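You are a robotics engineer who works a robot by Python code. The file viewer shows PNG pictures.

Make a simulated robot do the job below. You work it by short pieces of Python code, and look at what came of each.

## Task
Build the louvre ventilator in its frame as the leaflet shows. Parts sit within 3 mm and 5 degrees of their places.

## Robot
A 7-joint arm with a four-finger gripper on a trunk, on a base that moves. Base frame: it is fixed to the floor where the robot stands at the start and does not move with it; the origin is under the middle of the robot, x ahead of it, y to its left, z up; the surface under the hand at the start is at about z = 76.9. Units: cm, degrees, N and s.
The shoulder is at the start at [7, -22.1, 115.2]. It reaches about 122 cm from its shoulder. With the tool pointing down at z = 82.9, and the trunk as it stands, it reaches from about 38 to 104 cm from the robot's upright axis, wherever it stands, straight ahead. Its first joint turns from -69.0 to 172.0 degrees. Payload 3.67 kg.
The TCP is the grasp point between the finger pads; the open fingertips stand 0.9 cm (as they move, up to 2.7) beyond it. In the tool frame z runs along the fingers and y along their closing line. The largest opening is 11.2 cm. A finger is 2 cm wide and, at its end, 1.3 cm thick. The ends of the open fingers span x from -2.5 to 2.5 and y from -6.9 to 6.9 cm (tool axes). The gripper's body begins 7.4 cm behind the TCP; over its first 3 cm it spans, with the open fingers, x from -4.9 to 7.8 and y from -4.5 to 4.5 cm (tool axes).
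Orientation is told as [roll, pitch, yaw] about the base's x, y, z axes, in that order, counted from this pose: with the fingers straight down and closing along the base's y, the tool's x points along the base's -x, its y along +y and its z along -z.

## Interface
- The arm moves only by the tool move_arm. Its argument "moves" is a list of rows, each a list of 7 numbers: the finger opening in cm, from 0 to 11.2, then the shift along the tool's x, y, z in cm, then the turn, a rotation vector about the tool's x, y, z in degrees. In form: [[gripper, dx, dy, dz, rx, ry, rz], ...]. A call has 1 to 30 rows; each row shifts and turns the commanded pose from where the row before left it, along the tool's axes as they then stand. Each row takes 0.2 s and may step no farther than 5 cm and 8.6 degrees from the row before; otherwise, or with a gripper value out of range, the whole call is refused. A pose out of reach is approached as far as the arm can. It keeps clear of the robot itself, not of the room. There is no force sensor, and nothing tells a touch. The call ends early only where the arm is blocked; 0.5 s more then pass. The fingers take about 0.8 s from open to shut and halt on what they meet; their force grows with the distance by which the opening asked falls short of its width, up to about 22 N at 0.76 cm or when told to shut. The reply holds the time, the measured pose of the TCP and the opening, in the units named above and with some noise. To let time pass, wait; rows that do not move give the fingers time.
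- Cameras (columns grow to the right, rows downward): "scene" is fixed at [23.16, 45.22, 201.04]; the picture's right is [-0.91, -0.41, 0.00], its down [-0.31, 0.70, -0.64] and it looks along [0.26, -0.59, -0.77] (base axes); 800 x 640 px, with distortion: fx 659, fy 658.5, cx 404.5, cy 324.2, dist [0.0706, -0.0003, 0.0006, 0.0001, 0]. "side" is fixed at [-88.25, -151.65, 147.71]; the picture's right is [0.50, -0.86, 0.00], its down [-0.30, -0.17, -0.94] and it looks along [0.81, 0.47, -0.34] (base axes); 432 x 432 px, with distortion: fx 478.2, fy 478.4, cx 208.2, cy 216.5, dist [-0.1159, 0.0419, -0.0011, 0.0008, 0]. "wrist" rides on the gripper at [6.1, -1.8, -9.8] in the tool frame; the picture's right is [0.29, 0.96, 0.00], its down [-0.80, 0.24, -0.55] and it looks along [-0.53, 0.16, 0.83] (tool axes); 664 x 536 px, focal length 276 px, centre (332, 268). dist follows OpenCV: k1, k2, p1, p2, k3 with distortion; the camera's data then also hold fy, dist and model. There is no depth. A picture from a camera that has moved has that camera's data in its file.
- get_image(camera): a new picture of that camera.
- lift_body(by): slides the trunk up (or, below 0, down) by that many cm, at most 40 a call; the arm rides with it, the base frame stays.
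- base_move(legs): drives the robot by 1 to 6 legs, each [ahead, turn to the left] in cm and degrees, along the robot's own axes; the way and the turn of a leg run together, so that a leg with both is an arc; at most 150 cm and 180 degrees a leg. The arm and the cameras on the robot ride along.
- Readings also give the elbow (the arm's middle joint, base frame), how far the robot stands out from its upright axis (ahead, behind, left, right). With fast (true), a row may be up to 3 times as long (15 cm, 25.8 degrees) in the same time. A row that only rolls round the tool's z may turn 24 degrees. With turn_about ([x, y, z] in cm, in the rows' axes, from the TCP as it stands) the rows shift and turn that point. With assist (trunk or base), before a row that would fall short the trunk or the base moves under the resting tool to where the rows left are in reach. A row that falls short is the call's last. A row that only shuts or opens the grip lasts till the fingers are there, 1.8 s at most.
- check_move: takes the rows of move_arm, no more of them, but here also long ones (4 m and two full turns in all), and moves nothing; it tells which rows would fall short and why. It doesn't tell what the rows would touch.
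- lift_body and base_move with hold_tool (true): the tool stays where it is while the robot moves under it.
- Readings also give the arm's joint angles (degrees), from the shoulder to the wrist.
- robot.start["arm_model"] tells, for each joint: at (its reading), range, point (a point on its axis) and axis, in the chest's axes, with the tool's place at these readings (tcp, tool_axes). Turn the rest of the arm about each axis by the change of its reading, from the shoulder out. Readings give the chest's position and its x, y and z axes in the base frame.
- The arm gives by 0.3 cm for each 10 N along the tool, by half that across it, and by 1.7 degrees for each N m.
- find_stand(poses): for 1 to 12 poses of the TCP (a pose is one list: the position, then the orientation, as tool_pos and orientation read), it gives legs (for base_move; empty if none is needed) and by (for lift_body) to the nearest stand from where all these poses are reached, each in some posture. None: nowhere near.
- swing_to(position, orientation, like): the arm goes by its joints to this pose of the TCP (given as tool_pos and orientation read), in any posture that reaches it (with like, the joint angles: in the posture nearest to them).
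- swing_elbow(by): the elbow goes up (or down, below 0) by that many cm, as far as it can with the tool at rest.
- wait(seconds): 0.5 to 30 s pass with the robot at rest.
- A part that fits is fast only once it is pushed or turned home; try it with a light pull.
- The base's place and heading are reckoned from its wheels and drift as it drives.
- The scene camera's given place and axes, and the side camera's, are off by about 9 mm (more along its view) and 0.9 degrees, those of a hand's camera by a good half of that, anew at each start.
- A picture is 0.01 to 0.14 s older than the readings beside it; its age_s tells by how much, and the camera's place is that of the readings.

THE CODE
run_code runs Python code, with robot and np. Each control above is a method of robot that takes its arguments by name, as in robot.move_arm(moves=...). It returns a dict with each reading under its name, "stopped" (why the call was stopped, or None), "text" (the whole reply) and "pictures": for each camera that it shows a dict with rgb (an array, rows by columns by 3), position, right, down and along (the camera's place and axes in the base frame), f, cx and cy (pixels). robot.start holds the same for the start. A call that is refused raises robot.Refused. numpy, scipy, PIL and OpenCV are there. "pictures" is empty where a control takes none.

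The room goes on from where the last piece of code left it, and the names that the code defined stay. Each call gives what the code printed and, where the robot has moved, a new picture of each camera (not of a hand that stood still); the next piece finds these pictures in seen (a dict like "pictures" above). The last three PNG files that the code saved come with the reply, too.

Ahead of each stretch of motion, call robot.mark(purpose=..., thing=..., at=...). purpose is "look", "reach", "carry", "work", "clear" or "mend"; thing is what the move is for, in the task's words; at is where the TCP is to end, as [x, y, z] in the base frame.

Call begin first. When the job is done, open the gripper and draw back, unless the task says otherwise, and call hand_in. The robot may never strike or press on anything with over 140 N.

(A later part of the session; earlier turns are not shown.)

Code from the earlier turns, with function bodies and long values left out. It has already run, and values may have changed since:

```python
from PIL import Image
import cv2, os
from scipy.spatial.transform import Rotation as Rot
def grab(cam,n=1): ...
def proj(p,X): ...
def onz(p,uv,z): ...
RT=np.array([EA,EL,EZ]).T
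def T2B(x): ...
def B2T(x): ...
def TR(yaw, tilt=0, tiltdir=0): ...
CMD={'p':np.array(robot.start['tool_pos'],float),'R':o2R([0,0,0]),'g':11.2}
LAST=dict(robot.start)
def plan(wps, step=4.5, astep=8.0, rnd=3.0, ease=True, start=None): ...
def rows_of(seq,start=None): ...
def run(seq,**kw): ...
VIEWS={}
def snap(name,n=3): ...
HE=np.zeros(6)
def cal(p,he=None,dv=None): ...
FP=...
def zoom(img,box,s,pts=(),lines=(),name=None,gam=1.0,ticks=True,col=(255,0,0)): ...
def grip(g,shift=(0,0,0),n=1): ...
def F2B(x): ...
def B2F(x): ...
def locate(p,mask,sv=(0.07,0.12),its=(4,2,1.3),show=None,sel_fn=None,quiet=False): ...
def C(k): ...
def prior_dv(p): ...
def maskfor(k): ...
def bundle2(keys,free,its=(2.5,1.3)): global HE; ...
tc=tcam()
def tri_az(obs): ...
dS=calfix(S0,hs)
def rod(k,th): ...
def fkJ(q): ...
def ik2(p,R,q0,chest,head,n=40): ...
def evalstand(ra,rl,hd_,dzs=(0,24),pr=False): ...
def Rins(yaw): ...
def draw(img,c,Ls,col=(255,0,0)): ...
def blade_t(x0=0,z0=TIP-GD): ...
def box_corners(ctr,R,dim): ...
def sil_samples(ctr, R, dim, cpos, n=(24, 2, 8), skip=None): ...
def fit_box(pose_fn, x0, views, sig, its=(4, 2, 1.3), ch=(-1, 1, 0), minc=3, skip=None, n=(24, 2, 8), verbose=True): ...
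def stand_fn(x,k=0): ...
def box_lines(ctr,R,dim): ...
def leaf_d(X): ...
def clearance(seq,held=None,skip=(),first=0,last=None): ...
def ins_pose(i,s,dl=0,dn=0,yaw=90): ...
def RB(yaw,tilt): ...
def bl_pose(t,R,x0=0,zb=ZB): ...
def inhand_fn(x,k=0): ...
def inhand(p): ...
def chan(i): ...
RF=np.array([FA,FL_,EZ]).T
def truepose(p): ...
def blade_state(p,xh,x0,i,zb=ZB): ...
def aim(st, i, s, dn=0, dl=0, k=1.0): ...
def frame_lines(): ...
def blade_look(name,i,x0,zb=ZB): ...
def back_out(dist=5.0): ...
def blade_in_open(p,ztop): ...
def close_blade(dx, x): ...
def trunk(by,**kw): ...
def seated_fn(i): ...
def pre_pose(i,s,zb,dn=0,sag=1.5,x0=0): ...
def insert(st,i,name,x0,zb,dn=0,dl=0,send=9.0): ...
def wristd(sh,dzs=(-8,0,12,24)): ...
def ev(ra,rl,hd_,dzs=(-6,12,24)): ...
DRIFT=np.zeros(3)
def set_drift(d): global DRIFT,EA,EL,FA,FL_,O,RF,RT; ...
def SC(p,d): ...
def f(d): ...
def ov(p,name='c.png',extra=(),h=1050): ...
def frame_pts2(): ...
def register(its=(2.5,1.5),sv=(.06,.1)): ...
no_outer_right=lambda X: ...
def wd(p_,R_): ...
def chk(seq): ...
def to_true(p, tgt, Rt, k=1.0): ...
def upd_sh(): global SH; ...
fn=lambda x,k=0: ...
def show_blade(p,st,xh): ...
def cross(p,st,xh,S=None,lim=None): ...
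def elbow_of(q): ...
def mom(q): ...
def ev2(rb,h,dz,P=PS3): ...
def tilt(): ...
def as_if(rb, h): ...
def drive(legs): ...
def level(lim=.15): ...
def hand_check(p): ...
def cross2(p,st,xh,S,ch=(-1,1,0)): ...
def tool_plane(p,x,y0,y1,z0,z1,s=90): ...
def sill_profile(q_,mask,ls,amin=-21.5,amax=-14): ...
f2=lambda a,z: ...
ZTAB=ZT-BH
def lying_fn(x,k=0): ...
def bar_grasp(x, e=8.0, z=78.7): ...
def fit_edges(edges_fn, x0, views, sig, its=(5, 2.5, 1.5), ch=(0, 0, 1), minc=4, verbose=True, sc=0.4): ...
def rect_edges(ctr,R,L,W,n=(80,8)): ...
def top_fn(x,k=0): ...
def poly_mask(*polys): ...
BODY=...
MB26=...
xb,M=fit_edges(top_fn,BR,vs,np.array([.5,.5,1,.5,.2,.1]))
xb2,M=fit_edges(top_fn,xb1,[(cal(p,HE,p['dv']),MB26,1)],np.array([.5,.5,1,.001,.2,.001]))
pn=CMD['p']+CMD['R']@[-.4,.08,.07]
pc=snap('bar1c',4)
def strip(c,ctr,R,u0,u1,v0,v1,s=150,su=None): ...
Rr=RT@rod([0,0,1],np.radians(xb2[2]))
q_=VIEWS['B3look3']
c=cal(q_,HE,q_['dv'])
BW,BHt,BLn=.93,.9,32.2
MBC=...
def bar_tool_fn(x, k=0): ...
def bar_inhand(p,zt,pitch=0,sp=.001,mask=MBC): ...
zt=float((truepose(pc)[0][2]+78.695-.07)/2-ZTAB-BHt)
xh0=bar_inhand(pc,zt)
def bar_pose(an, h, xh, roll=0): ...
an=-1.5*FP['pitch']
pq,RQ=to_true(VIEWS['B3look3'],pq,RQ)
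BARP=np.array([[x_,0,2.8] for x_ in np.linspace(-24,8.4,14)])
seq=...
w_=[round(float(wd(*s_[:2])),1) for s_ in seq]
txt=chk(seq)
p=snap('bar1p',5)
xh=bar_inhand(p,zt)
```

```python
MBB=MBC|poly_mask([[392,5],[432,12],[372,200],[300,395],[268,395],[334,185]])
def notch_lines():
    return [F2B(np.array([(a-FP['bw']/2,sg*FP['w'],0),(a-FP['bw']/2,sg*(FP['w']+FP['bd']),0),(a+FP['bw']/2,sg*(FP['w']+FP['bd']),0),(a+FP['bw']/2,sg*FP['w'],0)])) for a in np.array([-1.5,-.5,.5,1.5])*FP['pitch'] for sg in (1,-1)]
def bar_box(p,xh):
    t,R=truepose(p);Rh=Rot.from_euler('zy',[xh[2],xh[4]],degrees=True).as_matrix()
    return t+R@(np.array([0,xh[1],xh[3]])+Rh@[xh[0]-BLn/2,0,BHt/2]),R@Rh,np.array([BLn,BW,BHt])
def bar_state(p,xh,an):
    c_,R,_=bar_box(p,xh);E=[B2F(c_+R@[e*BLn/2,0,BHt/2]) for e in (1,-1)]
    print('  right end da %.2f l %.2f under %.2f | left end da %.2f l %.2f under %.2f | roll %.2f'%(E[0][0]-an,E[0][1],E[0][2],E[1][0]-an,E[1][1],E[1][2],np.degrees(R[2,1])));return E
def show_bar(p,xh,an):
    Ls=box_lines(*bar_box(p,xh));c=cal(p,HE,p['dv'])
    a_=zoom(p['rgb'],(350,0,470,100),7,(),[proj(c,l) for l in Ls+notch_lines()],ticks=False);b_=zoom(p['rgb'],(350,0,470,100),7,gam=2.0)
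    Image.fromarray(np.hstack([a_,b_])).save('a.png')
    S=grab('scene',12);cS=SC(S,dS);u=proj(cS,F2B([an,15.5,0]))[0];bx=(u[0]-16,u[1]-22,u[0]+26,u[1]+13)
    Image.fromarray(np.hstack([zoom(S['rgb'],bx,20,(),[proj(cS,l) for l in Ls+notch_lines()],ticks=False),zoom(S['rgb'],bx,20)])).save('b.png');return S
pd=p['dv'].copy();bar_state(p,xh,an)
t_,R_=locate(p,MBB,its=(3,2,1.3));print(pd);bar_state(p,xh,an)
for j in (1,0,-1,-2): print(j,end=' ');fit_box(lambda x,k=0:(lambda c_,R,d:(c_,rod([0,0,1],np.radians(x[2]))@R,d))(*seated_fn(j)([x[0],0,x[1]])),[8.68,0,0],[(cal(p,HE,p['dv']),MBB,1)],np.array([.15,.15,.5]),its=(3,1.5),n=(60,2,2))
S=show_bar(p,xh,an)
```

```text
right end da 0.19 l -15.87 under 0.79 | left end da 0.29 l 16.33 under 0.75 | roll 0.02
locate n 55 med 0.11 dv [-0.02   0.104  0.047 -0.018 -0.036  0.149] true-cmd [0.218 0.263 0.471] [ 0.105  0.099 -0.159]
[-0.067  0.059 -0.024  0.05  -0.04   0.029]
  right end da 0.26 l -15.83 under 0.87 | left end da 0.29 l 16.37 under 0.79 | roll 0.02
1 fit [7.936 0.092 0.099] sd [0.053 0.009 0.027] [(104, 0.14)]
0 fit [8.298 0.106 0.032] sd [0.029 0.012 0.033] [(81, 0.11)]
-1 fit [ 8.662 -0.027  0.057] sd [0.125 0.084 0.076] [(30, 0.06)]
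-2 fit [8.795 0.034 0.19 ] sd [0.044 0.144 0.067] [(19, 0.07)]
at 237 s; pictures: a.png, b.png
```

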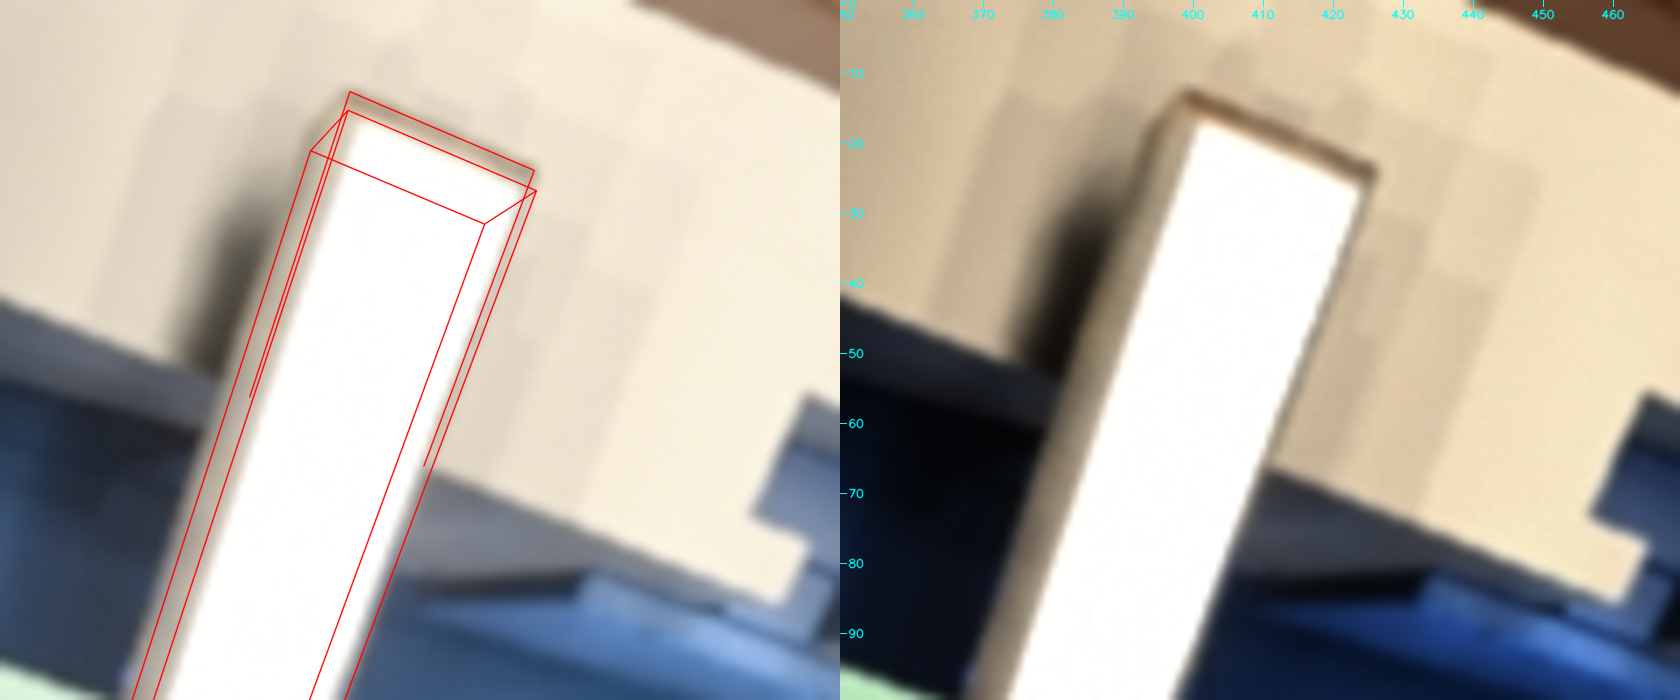

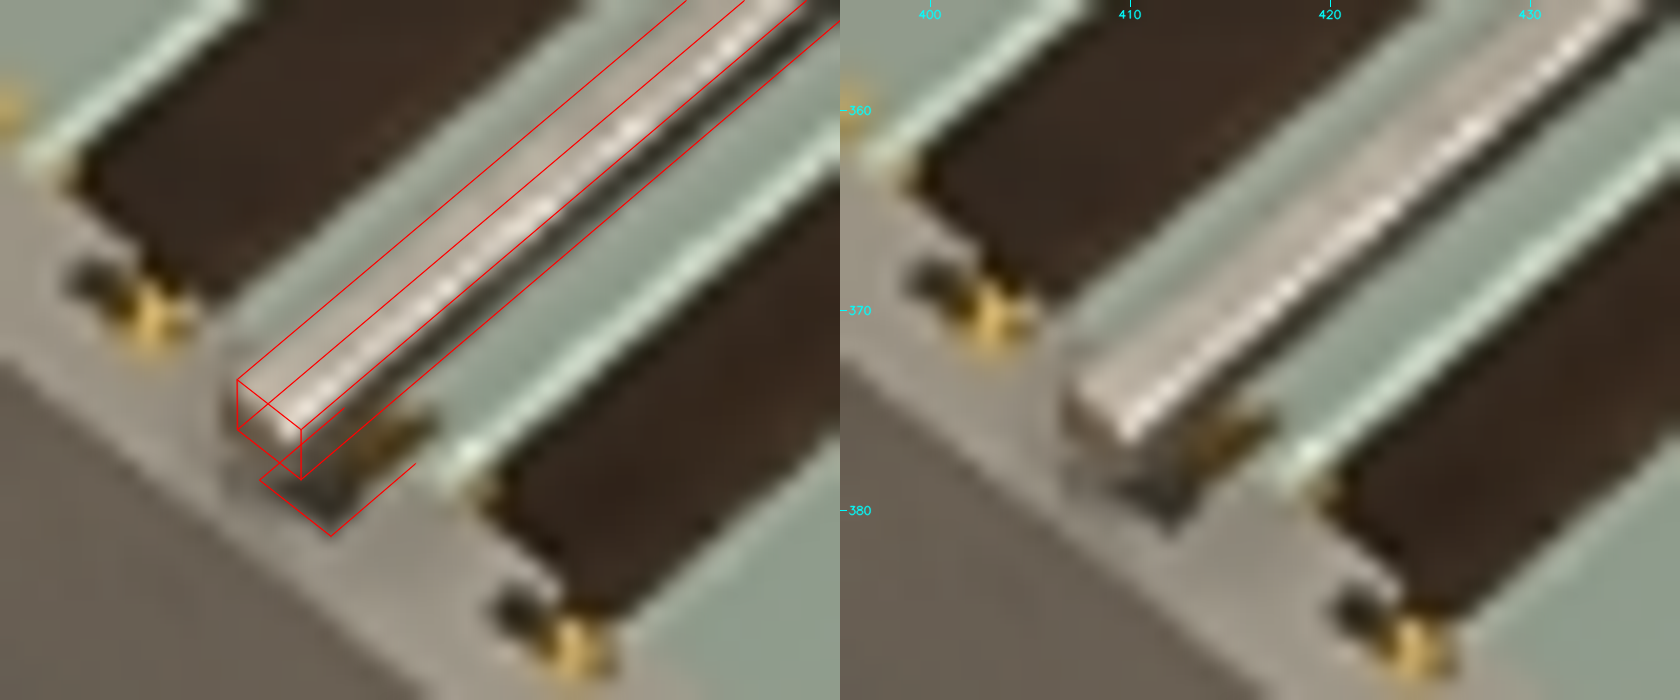

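```python
BW,BHt,BLn=1.0,.95,32.4
xh=xh.copy();xh[0]+=.08;xh[2]=.03;xh[3]=zt-.05
bar_state(p,xh,an)
def bar_aim(p,xh,an,da,dl,h,roll):
    c_,R,_=bar_box(p,xh);b=c_+R@[0,0,BHt/2];t,Rt=truepose(p);c0=p['cmd']
    Q_=TR(90+FP['yaw'],roll,FP['yaw'])@R.T
    return c0['p']+(F2B([an+da,dl,h])+Q_@(t-b))-t,Q_@c0['R'],0.
PATH=[(.22,.17,.45,5),(.18,.15,.05,10),(.15,.13,-.2,10),(.02,.02,-.25,10),(-.10,-.09,-.32,9),(-.06,-.06,-.55,4),(0,-.02,-.68,0)]
run([bar_aim(p,xh,an,*w) for w in PATH])
p0=p;xhp=xh
def bar_look(name,an):
    p=snap(name,5);p['dv']=prior_dv(p);x=bar_inhand(p,zt-.05);x[0]+=.08;locate(p,MBB,its=(3,2,1.3));E=bar_state(p,x,an);S=show_bar(p,x,an);return p,x,E,S
p,xh,E,S=bar_look('bar1in',an)
```

```text
right end da 0.26 l -15.91 under 0.87 | left end da 0.27 l 16.49 under 0.79 | roll 0.03
t 238.5 T [-9.04  -8.103 88.07 ] err [0.058 0.312 0.568] rot [ 0.205  0.1   -0.214] g 1.02 q [109, 26, 45, 121, -93, -51, 22] chest 127.31 
fit [ 8.319  0.009  0.051  1.81  -0.     0.809] sd [0.003 0.003 0.026 0.001 0.001 0.006] [(90, 0.29)]
locate n 54 med 0.11 dv [ 0.034  0.001 -0.101 -0.109 -0.056  0.191] true-cmd [0.207 0.215 0.488] [ 0.186  0.059 -0.16 ]
  right end da -0.01 l -16.25 under -0.67 | left end da -0.00 l 16.15 under -0.63 | roll -0.04
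at 238 s; pictures: scene, wrist, side, a.png, b.png
```

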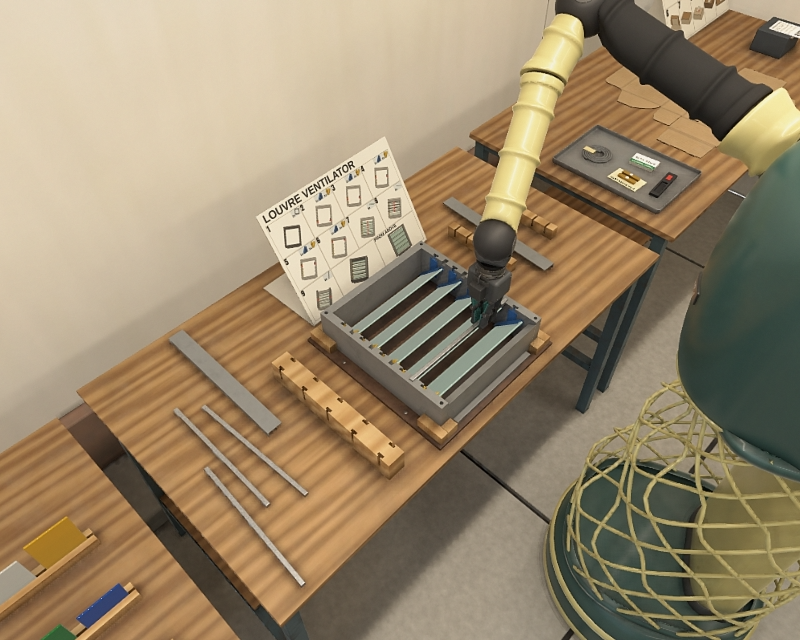

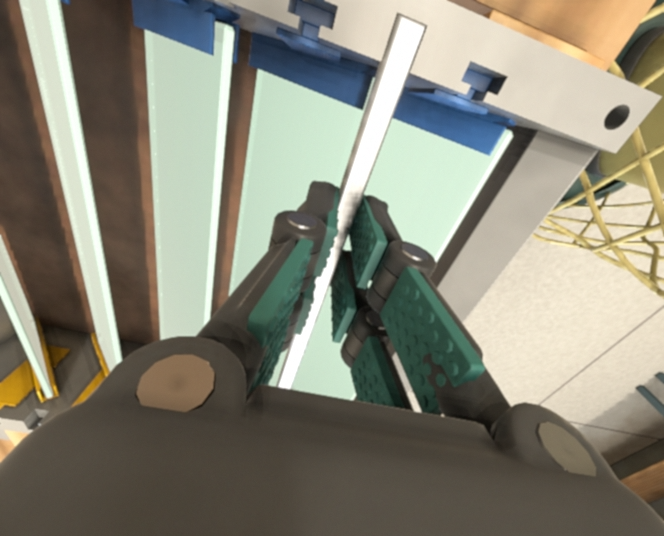

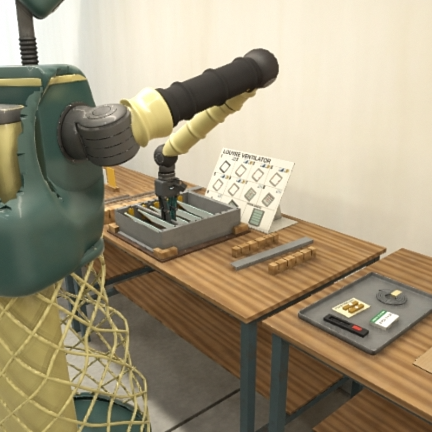

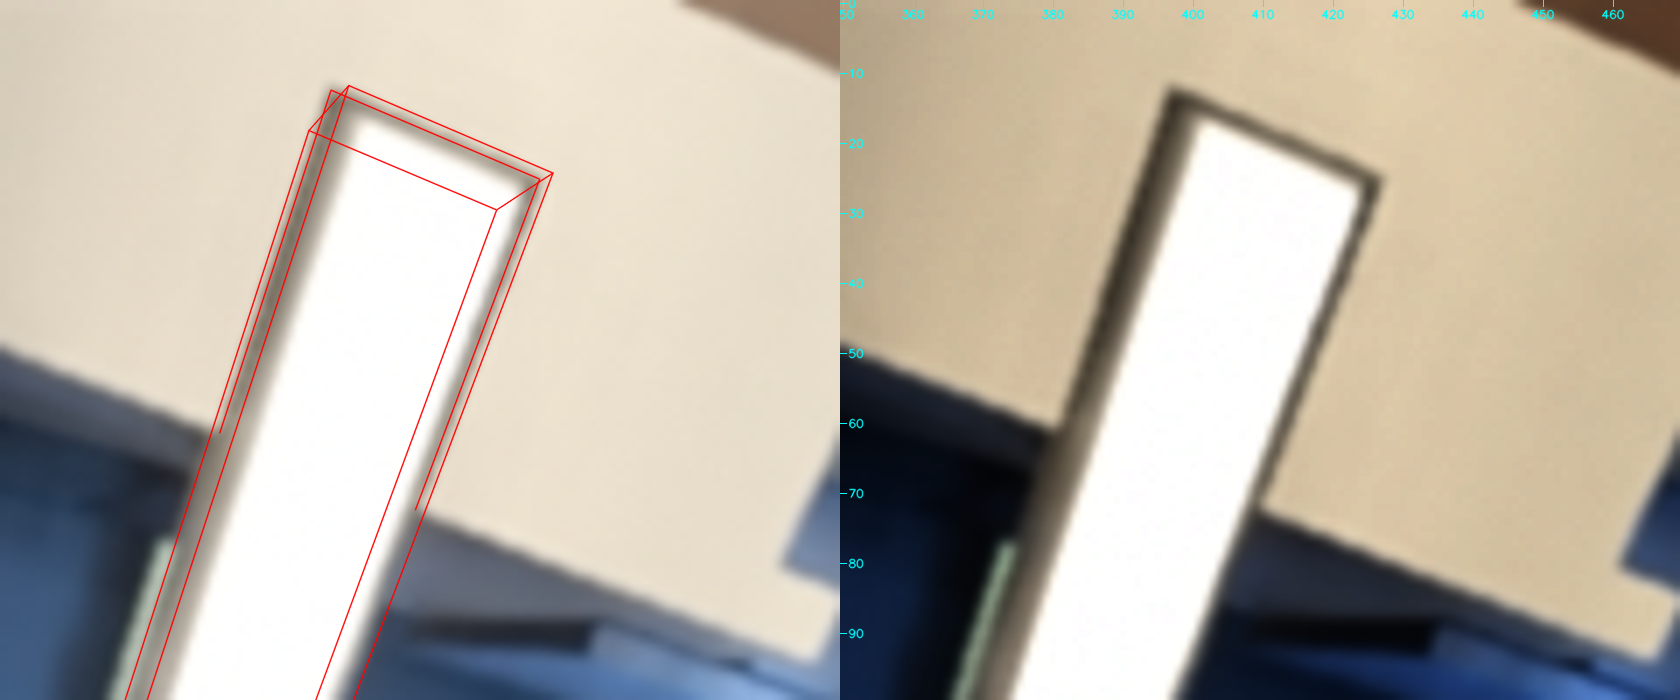

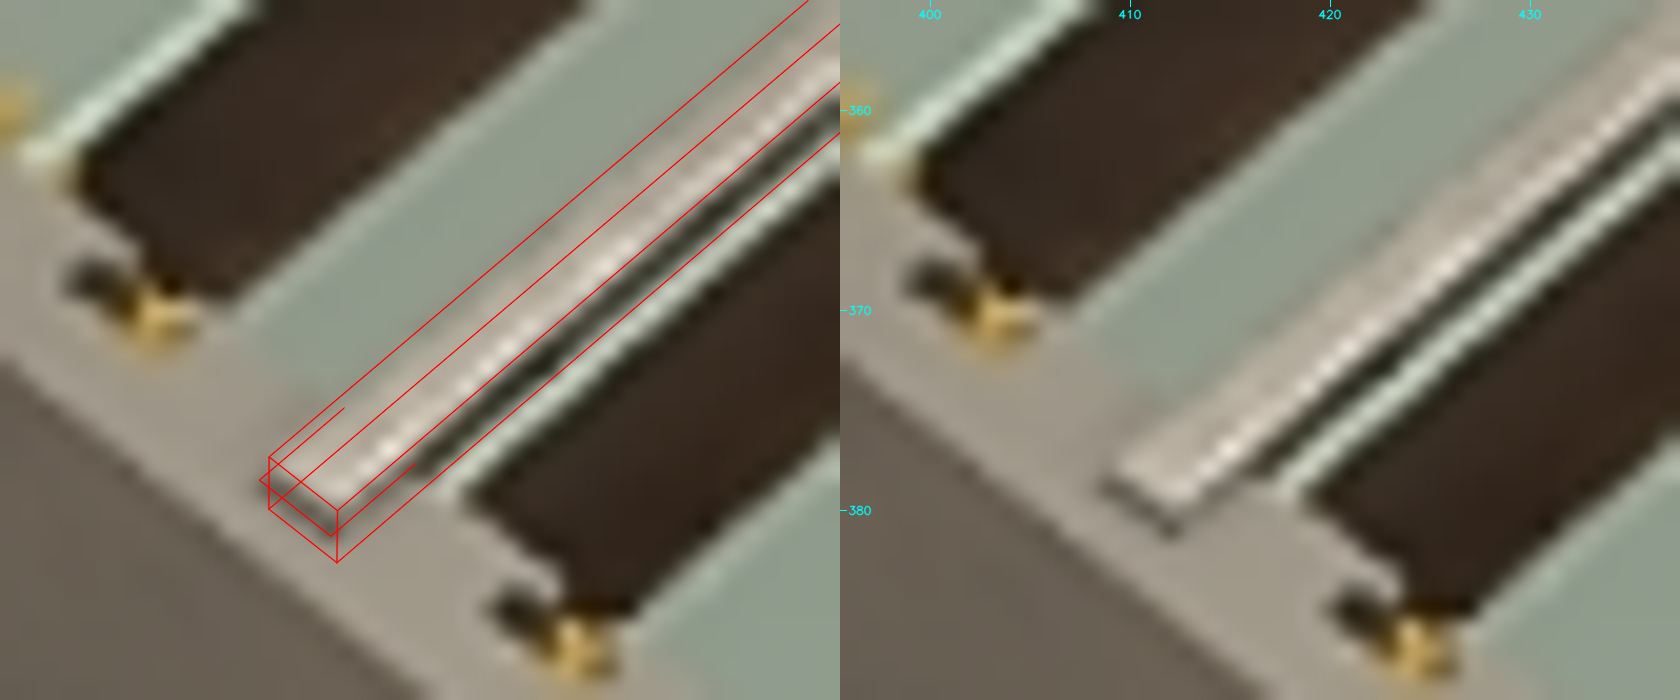

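```python
run([bar_aim(p,xh,an,0,-.02,-1.15,0)])
p2,xh2,E,S=bar_look('bar1s',an)
cS=SC(S,dS)
LB={}
for nm,e0,e1 in (('b1',(175.5,409.5),(266,504)),('b2',(203.5,406.5),(305,493)),('b3',(206,468),(301.5,583))):
    A,B=B2T(onz(cS,[e0,e1],ZTAB+.95));c_=(A+B)/2
    LB[nm],M=fit_edges(top_fn,[c_[0],c_[1],np.degrees(np.arctan2(*(A-B)[[1,0]])),32.3,.95,.95],[(cS,None,1)],np.array([.5,.5,1,.3,.2,.001]),its=(3,2,1.3))
rb,h=(-63.7,-3),50;m_=as_if(rb,h)
path=[([-18,42,94],TR(60))]
for nm,a_ in (('b3',-3.1),('b2',3.1),('b1',9.3)):
    g_,R_=bar_grasp(LB[nm],8.3);path+=[(B2T(g_)+[0,0,4],R_),(B2T(g_),R_),(B2T(g_)+[0,-8,12],R_),([a_,8,91],TR(-90)),([a_,8,88],TR(-90,10,0)),([a_,14,92],TR(-80))]
path+=[([25.6,41.3,79],TR(0)),([0,16,89],TR(0))]
print(robot.check_move(moves=rows_of([m_(*w)+(0,) for w in path[:10]]))['text'],'|',robot.check_move(moves=rows_of([m_(*w)+(0,) for w in path[10:]]))['text'])
ev2(rb,h,12,{str(k):path[k] for k in (2,5,8,14,17,19,20)});ev2(rb,15,12,{'capR':([12.4,-41,79],TR(0)),'put':([0,-16,89],TR(0))})
```

```text
t 239.0 T [-9.093 -8.016 87.75 ] err [-0.007  0.366  0.735] rot [ 0.487 -0.14  -0.337] g 1.02 q [109, 26, 45, 121, -93, -50, 23] chest 127.33 
fit [ 8.335  0.011  0.063  1.81  -0.     0.81 ] sd [0.003 0.003 0.024 0.001 0.001 0.006] [(91, 0.26)]
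locate n 15 med 0.15 dv [-0.017  0.047 -0.097 -0.049 -0.055  0.026] true-cmd [0.124 0.314 0.624] [ 0.392 -0.031 -0.337]
  right end da -0.11 l -16.13 under -1.04 | left end da -0.00 l 16.27 under -0.93 | roll -0.09
fit [11.115 52.573  0.438 32.498  0.896  0.95 ] sd [0.026 0.007 0.042 0.051 0.014 0.001] [(176, 0.08)]
fit [ 7.369 46.913  4.03  32.459  0.885  0.95 ] sd [0.025 0.007 0.043 0.049 0.014 0.001] [(176, 0.07)]
fit [-5.673 56.883 -2.037 32.485  0.868  0.95 ] sd [0.023 0.006 0.038 0.045 0.012 0.001] [(176, 0.09)]
every row is in reach | would fall short: row 3, 4, 5, 6, 7, 9, 10, 11 (row 3: joint 7 at its end (1 is at the shoulder); short by 2.1 cm and 4.0 degrees; another posture of the arm reaches the last pose; with assist the robot looks for a place from which the rows are in reach)
   2 err 0.0 margin 2 [112, -20, 2, 84, 13, -27, 60] M [53. -6.] elb [54. -4. 15.]
   5 err 0.0 margin 7 [136, 40, -3, 136, 57, 33, 51] M [ 34. -41.] elb [ 37. -55.  26.]
   8 err 0.0 margin 10 [112, -12, -7, 89, 27, -25, 30] M [ 54. -16.] elb [ 56. -12.  16.]
   14 err 0.0 margin 10 [108, -12, -9, 77, 23, -33, 39] M [ 57. -16.] elb [ 57. -12.  12.]
   17 err 0.0 margin 21 [135, 29, -14, 123, 75, 13, 33] M [ 39. -42.] elb [ 41. -48.  29.]
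   19 err 0.0 margin 24 [100, 2, -21, 61, 29, -44, 23] M [ 60. -30.] elb [ 59. -25.   6.]
   20 err 0.0 margin 19 [131, 8, -14, 125, 41, -8, -6] M [ 42. -31.] elb [ 48. -30.  31.]
   capR err 0.0 margin 46 [117, 24, -18, 98, 19, -18, -32] M [ 46. -44.] elb [ 50. -44.  19.]
   put err 0.0 margin 20 [130, 2, -7, 123, 28, -8, -19] M [ 43. -26.] elb [ 49. -25.  31.]
at 239 s; pictures: scene, wrist, side, a.png, b.png
```

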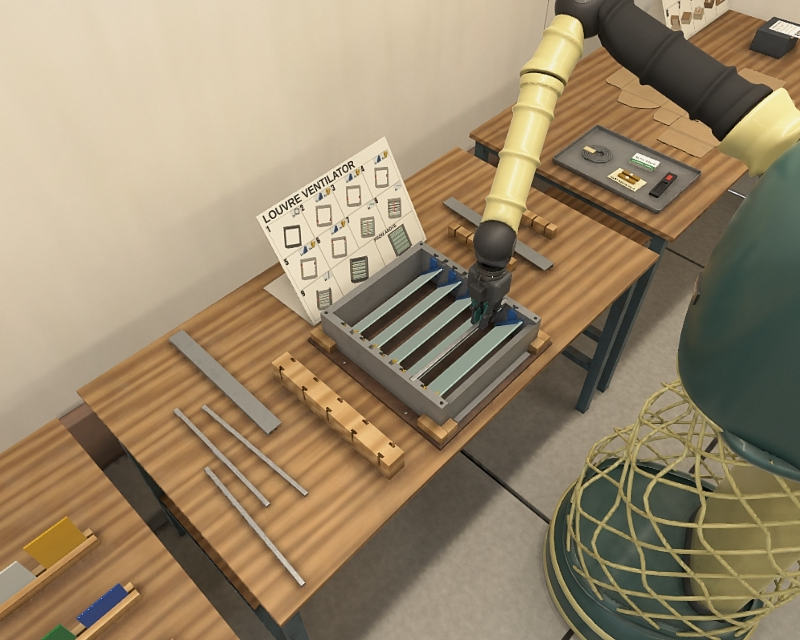

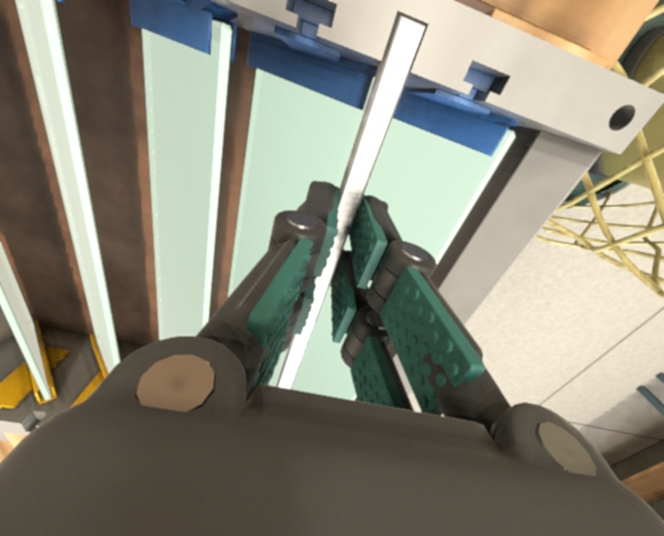

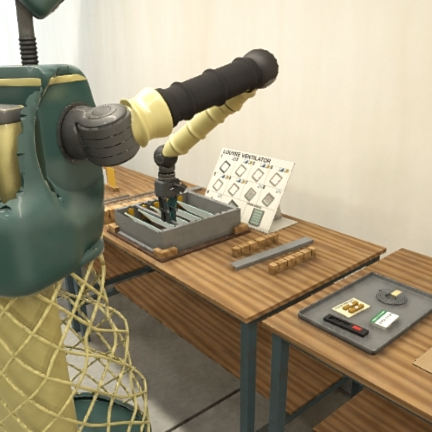

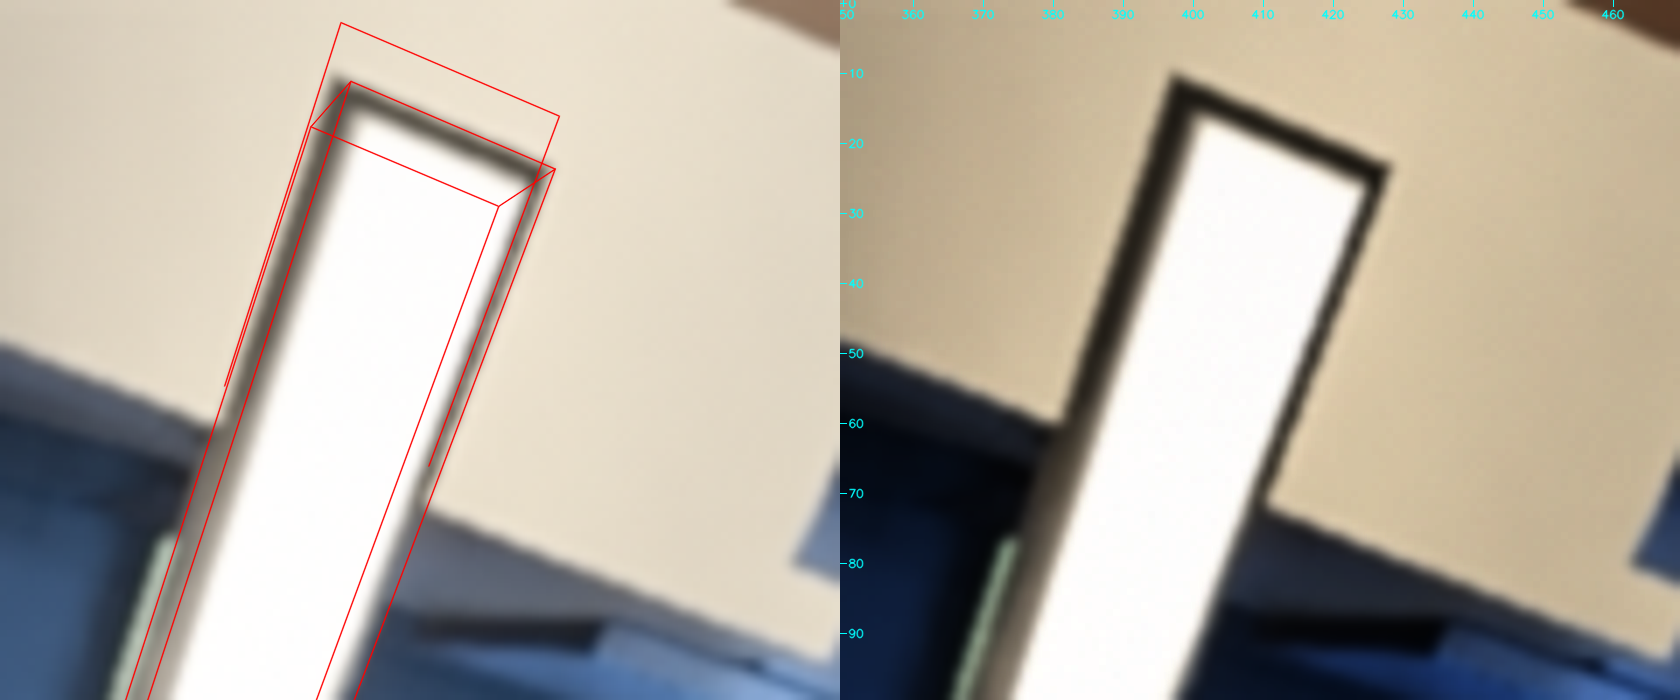

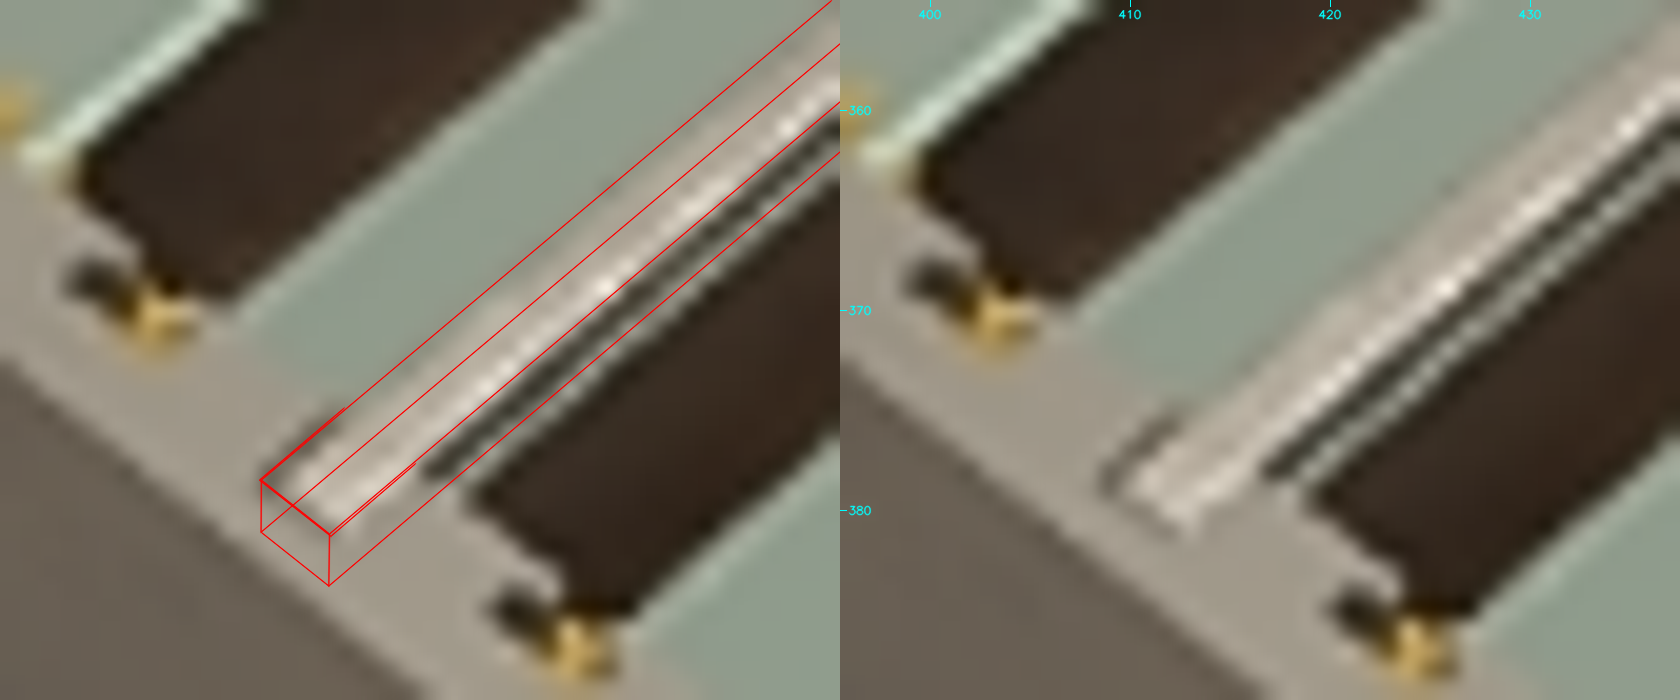

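```python
rb,h=(-63.7,0),56;m_=as_if(rb,h)
path=[([-22,44,94],TR(70))]
for nm,a_ in (('b3',-2.7),('b2',3.5),('b1',9.7)):
    g_,R_=bar_grasp(LB[nm],8.3);path+=[(B2T(g_)+[0,0,4],R_),(B2T(g_),R_),(B2T(g_)+[0,-8,12],R_),([a_,8,91],TR(-90)),([a_,8,88],TR(-90,10,0)),([a_,14,92],TR(-80))]
path+=[([25.6,41.3,79],TR(0)),([0,16,89],TR(0))]
t1=robot.check_move(moves=rows_of([m_(*w)+(0,) for w in path[:12]]))['text'];t2=robot.check_move(moves=rows_of([m_(*w)+(0,) for w in path[13:]]))['text'];print(t1,'|',t2)
assert t1.startswith('every') and t2.startswith('every')
end=T2B([-7,-8,94])
robot.mark(purpose='clear',thing='first bar',at=list(end))
grip(2.4)
run(plan([(CMD['p']+[0,0,2.6],CMD['R'],2.4,1.2),(end,TR(50),2.4)],astep=8.4))
robot.mark(purpose='reach',thing='bars on the left',at=list(T2B([-25,45,94])))
r=drive([[0,66.5],[25.5,0],[0,-34]])
p=snap('post_drive3',4);p['dv']=prior_dv(p)
ov(p,extra=sum([box_lines(*lying_fn(x)) for x in LB.values()],[]))
```

```text
every row is in reach | every row is in reach
t 239.7 T [-9.081 -8.193 87.56 ] err [0.005 0.189 0.545] rot [ 0.286  0.059 -0.337] g 2.34 q [109, 26, 45, 121, -93, -50, 22] chest 127.3 
t 242.2 T [-6.99  -7.677 94.56 ] err [0.01  0.323 0.56 ] rot [ 0.358 -0.04  -0.041] g 2.34 q [116, 28, 47, 121, -84, -53, 56] chest 126.95 
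t 248.7 T [-23.66   44.967  94.61 ] err [-0.111  0.146  0.61 ] rot [ 0.213  0.067 -0.426] g 2.34 q [115, 28, 47, 121, -84, -54, 57] chest 127.04 
pitch 0.03 roll -0.01 M [ 44. -24.] [-1.06, -26.13, 127.04] [-1.24, -26.12, 33.9]
robot [-63.36    0.532 127.04 ] 54.42559326906769 shoulder [-41.312  -6.631 127.039]
at 249 s; pictures: scene, wrist, side, c.png
```

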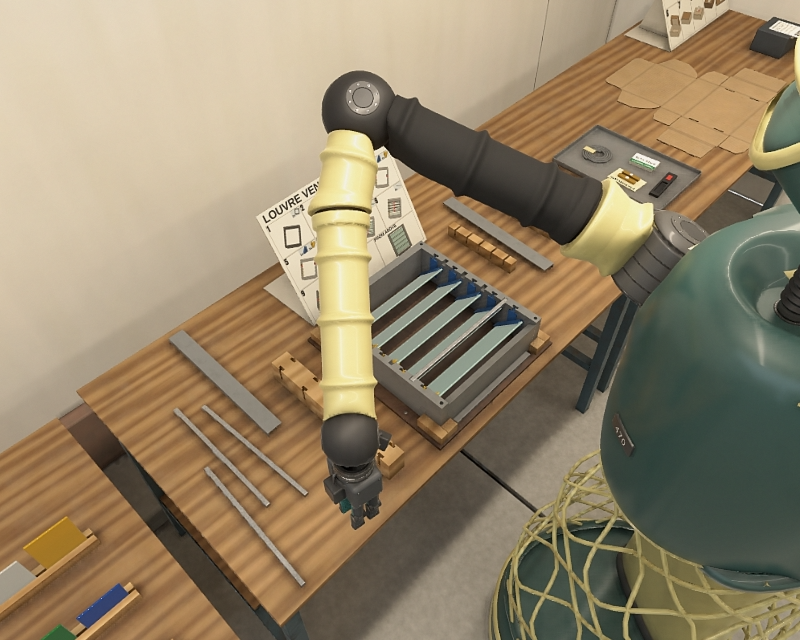

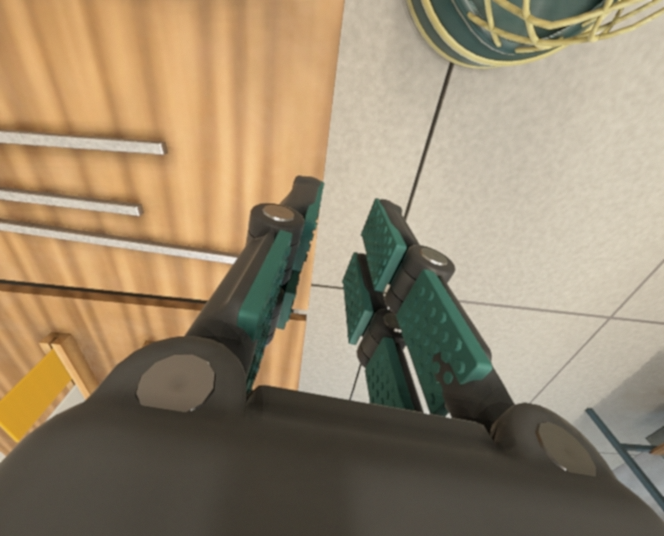

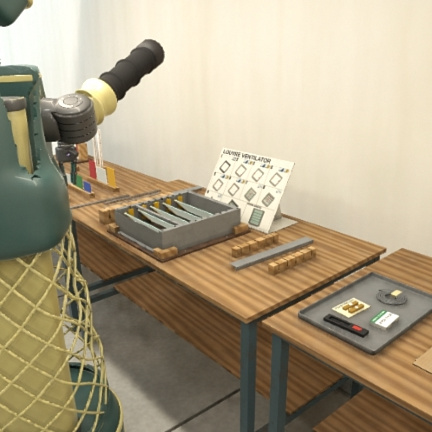

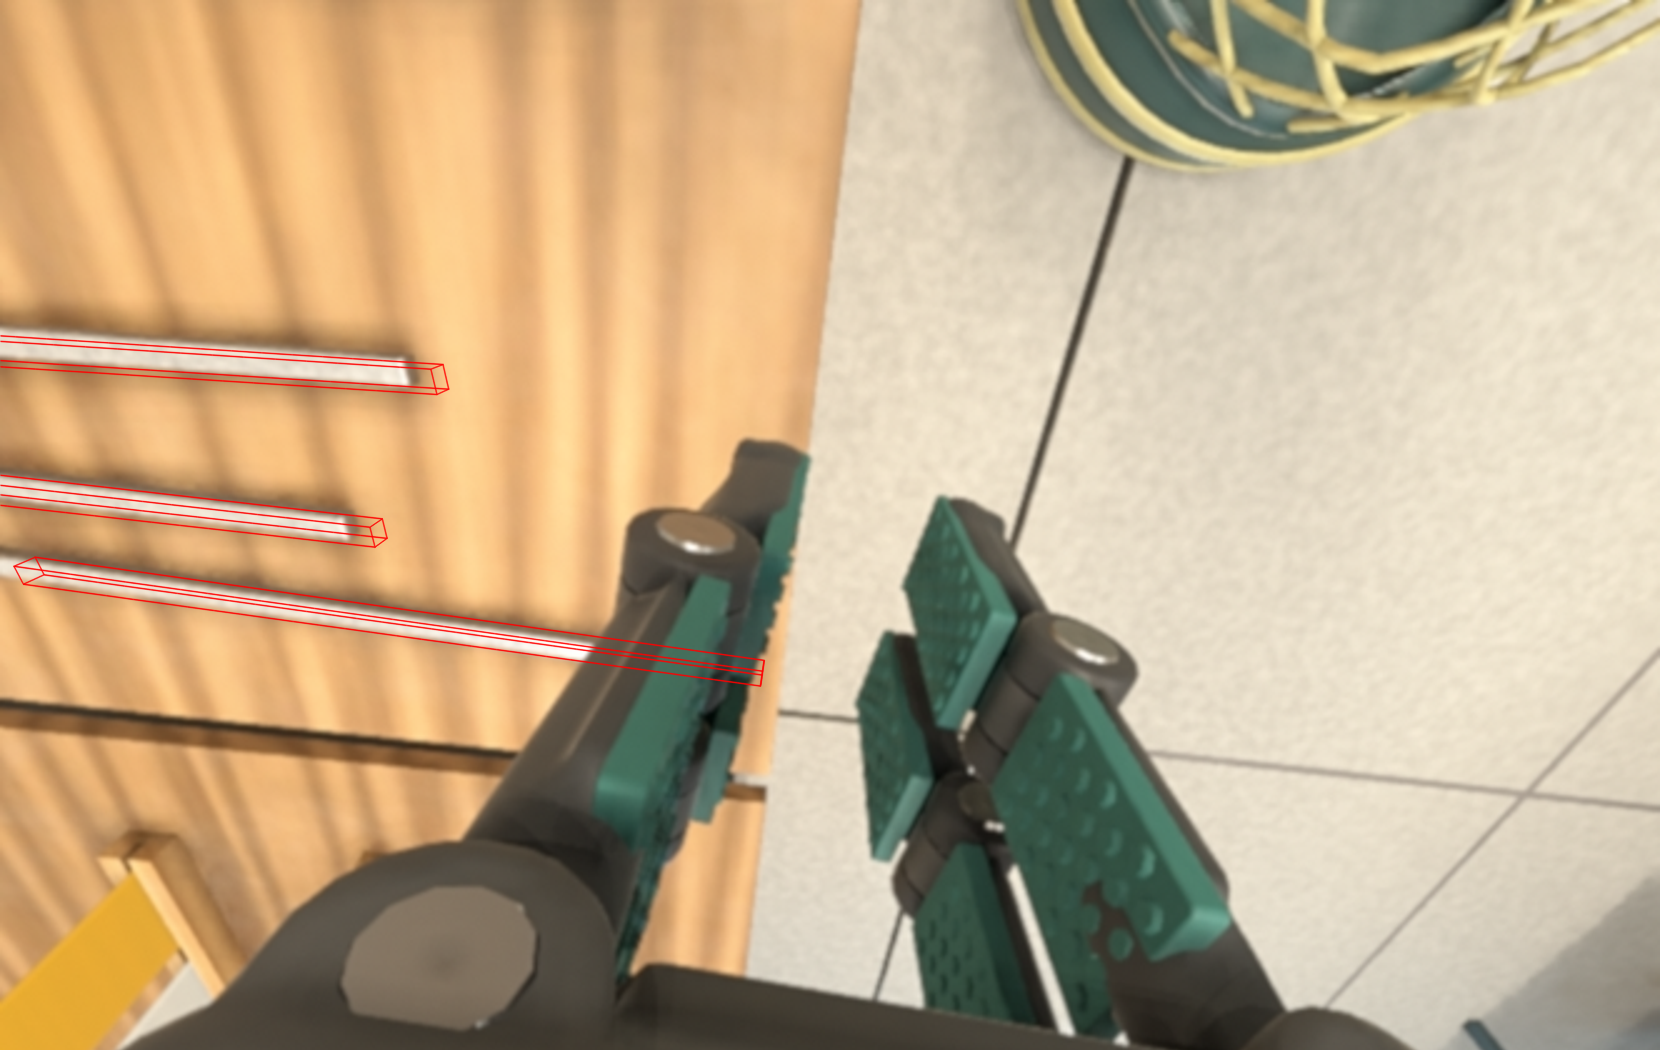

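```python
d00=DRIFT.copy();c=cal(p,HE,p['dv'])
def allbars(x,k=0):
    set_drift(x);E=[top_fn(np.r_[b[:3],32.25,.9,.95]) for b in LB.values()];return [np.vstack([e[j] for e in E]) for j in range(3)]
dd,M=fit_edges(allbars,d00+[1.2,-.1,0],[(c,MB26,1)],np.array([2,2,.6]),its=(6,3,1.5));set_drift(dd);upd_sh()
def reach_bar(nm,wps,ref,opening=2.6):
    gb,Rb=bar_grasp(np.r_[LB[nm][:3],32.3],8.3);pg,Rg=to_true(ref,gb,Rb)
    seq=plan(wps(pg,Rg)+[(pg+[0,0,3.0],Rg,opening)],astep=8.4)
    w_=[round(float(wd(*s_[:2])),1) for s_ in seq];txt=chk(seq);print(min(w_),len(seq),txt,clearance(seq,first=2))
    assert min(w_)>39.5 and txt.startswith('every')
    run(seq);assert level()
    p=snap(nm+'pre',4);p['dv']=prior_dv(p)
    x,M=fit_edges(top_fn,np.r_[LB[nm][:3],32.25,.92,.95],[(cal(p,HE,p['dv']),MB26,1)],np.array([.5,.5,1,.001,.1,.001]),its=(10,5,2.5,1.5))
    assert len(M[0][0])>60
    gb,Rb=bar_grasp(x,8.3,78.68);pg,Rg=to_true(p,gb,Rb)
    run([(pg+[0,0,1.9],Rg,opening),(pg+[0,0,.5],Rg,opening),(pg,Rg,opening)])
    p=snap(nm+'g',4);p['dv']=prior_dv(p);t,R=truepose(p);print(B2T(t),Rot.from_matrix(R@Rb.T).as_rotvec(degrees=True)@RT)
    x,M=fit_edges(top_fn,x,[(cal(p,HE,p['dv']),MB26,1)],np.array([.5,.5,1,.001,.1,.001]))
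    u=RT@rod([0,0,1],np.radians(x[2]))[:,0];e=(T2B([x[0],x[1],ZTAB+.95])-u*x[3]/2-t)@R;ut=-u@R;yaw=np.degrees(np.arctan2(ut[1],ut[0]));y0=e[1]-e[0]*ut[1]/ut[0]
    print('end x %.2f y %.2f yaw %.2f'%(e[0],y0,yaw));ov(p,extra=box_lines(*lying_fn(x)));return p,(e[0],y0,yaw,t[2])
robot.mark(purpose='reach',thing='second bar',at=list(bar_grasp(LB['b3'],8.3)[0]))
p,info=reach_bar('b3',lambda pg,Rg:[(pg+[0,0,5.5]+RT@[-.5,-.7,0],Rg,2.6,2)],p)
```

```text
fit [ 0.022 -1.151 -0.626] sd [0.035 0.003 0.039] [(265, 0.23)]
56.3 12 every row is in reach {'table': (2.6, 11)}
t 251.6 T [-13.578  57.258  81.75 ] err [-0.196  0.194  0.508] rot [ 0.18   0.015 -0.197] g 2.46 q [103, 21, 43, 94, -77, -48, 119] chest 126.79 
pitch 0.01 roll 0.02 M [ 53. -23.] [-1.2, -26.08, 126.79] [-1.24, -26.12, 33.9]
fit [-5.544 56.784 -2.211 32.25   0.956  0.95 ] sd [0.005 0.004 0.024 0.001 0.007 0.001] [(119, 0.18)]
t 252.7 T [-13.413  57.075  78.75 ] err [-0.176  0.145  0.502] rot [ 0.057  0.033 -0.499] g 2.46 q [101, 20, 42, 93, -78, -46, 120] chest 126.79 
[-13.373  56.959  78.724] [-0.108 -0.02  -0.228]
fit [-5.518 56.801 -2.157 32.25   0.91   0.95 ] sd [0.004 0.004 0.023 0.001 0.005 0.001] [(103, 0.17)]
end x 8.27 y 0.14 yaw -0.28
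at 253 s; pictures: scene, wrist, side, c.png
```

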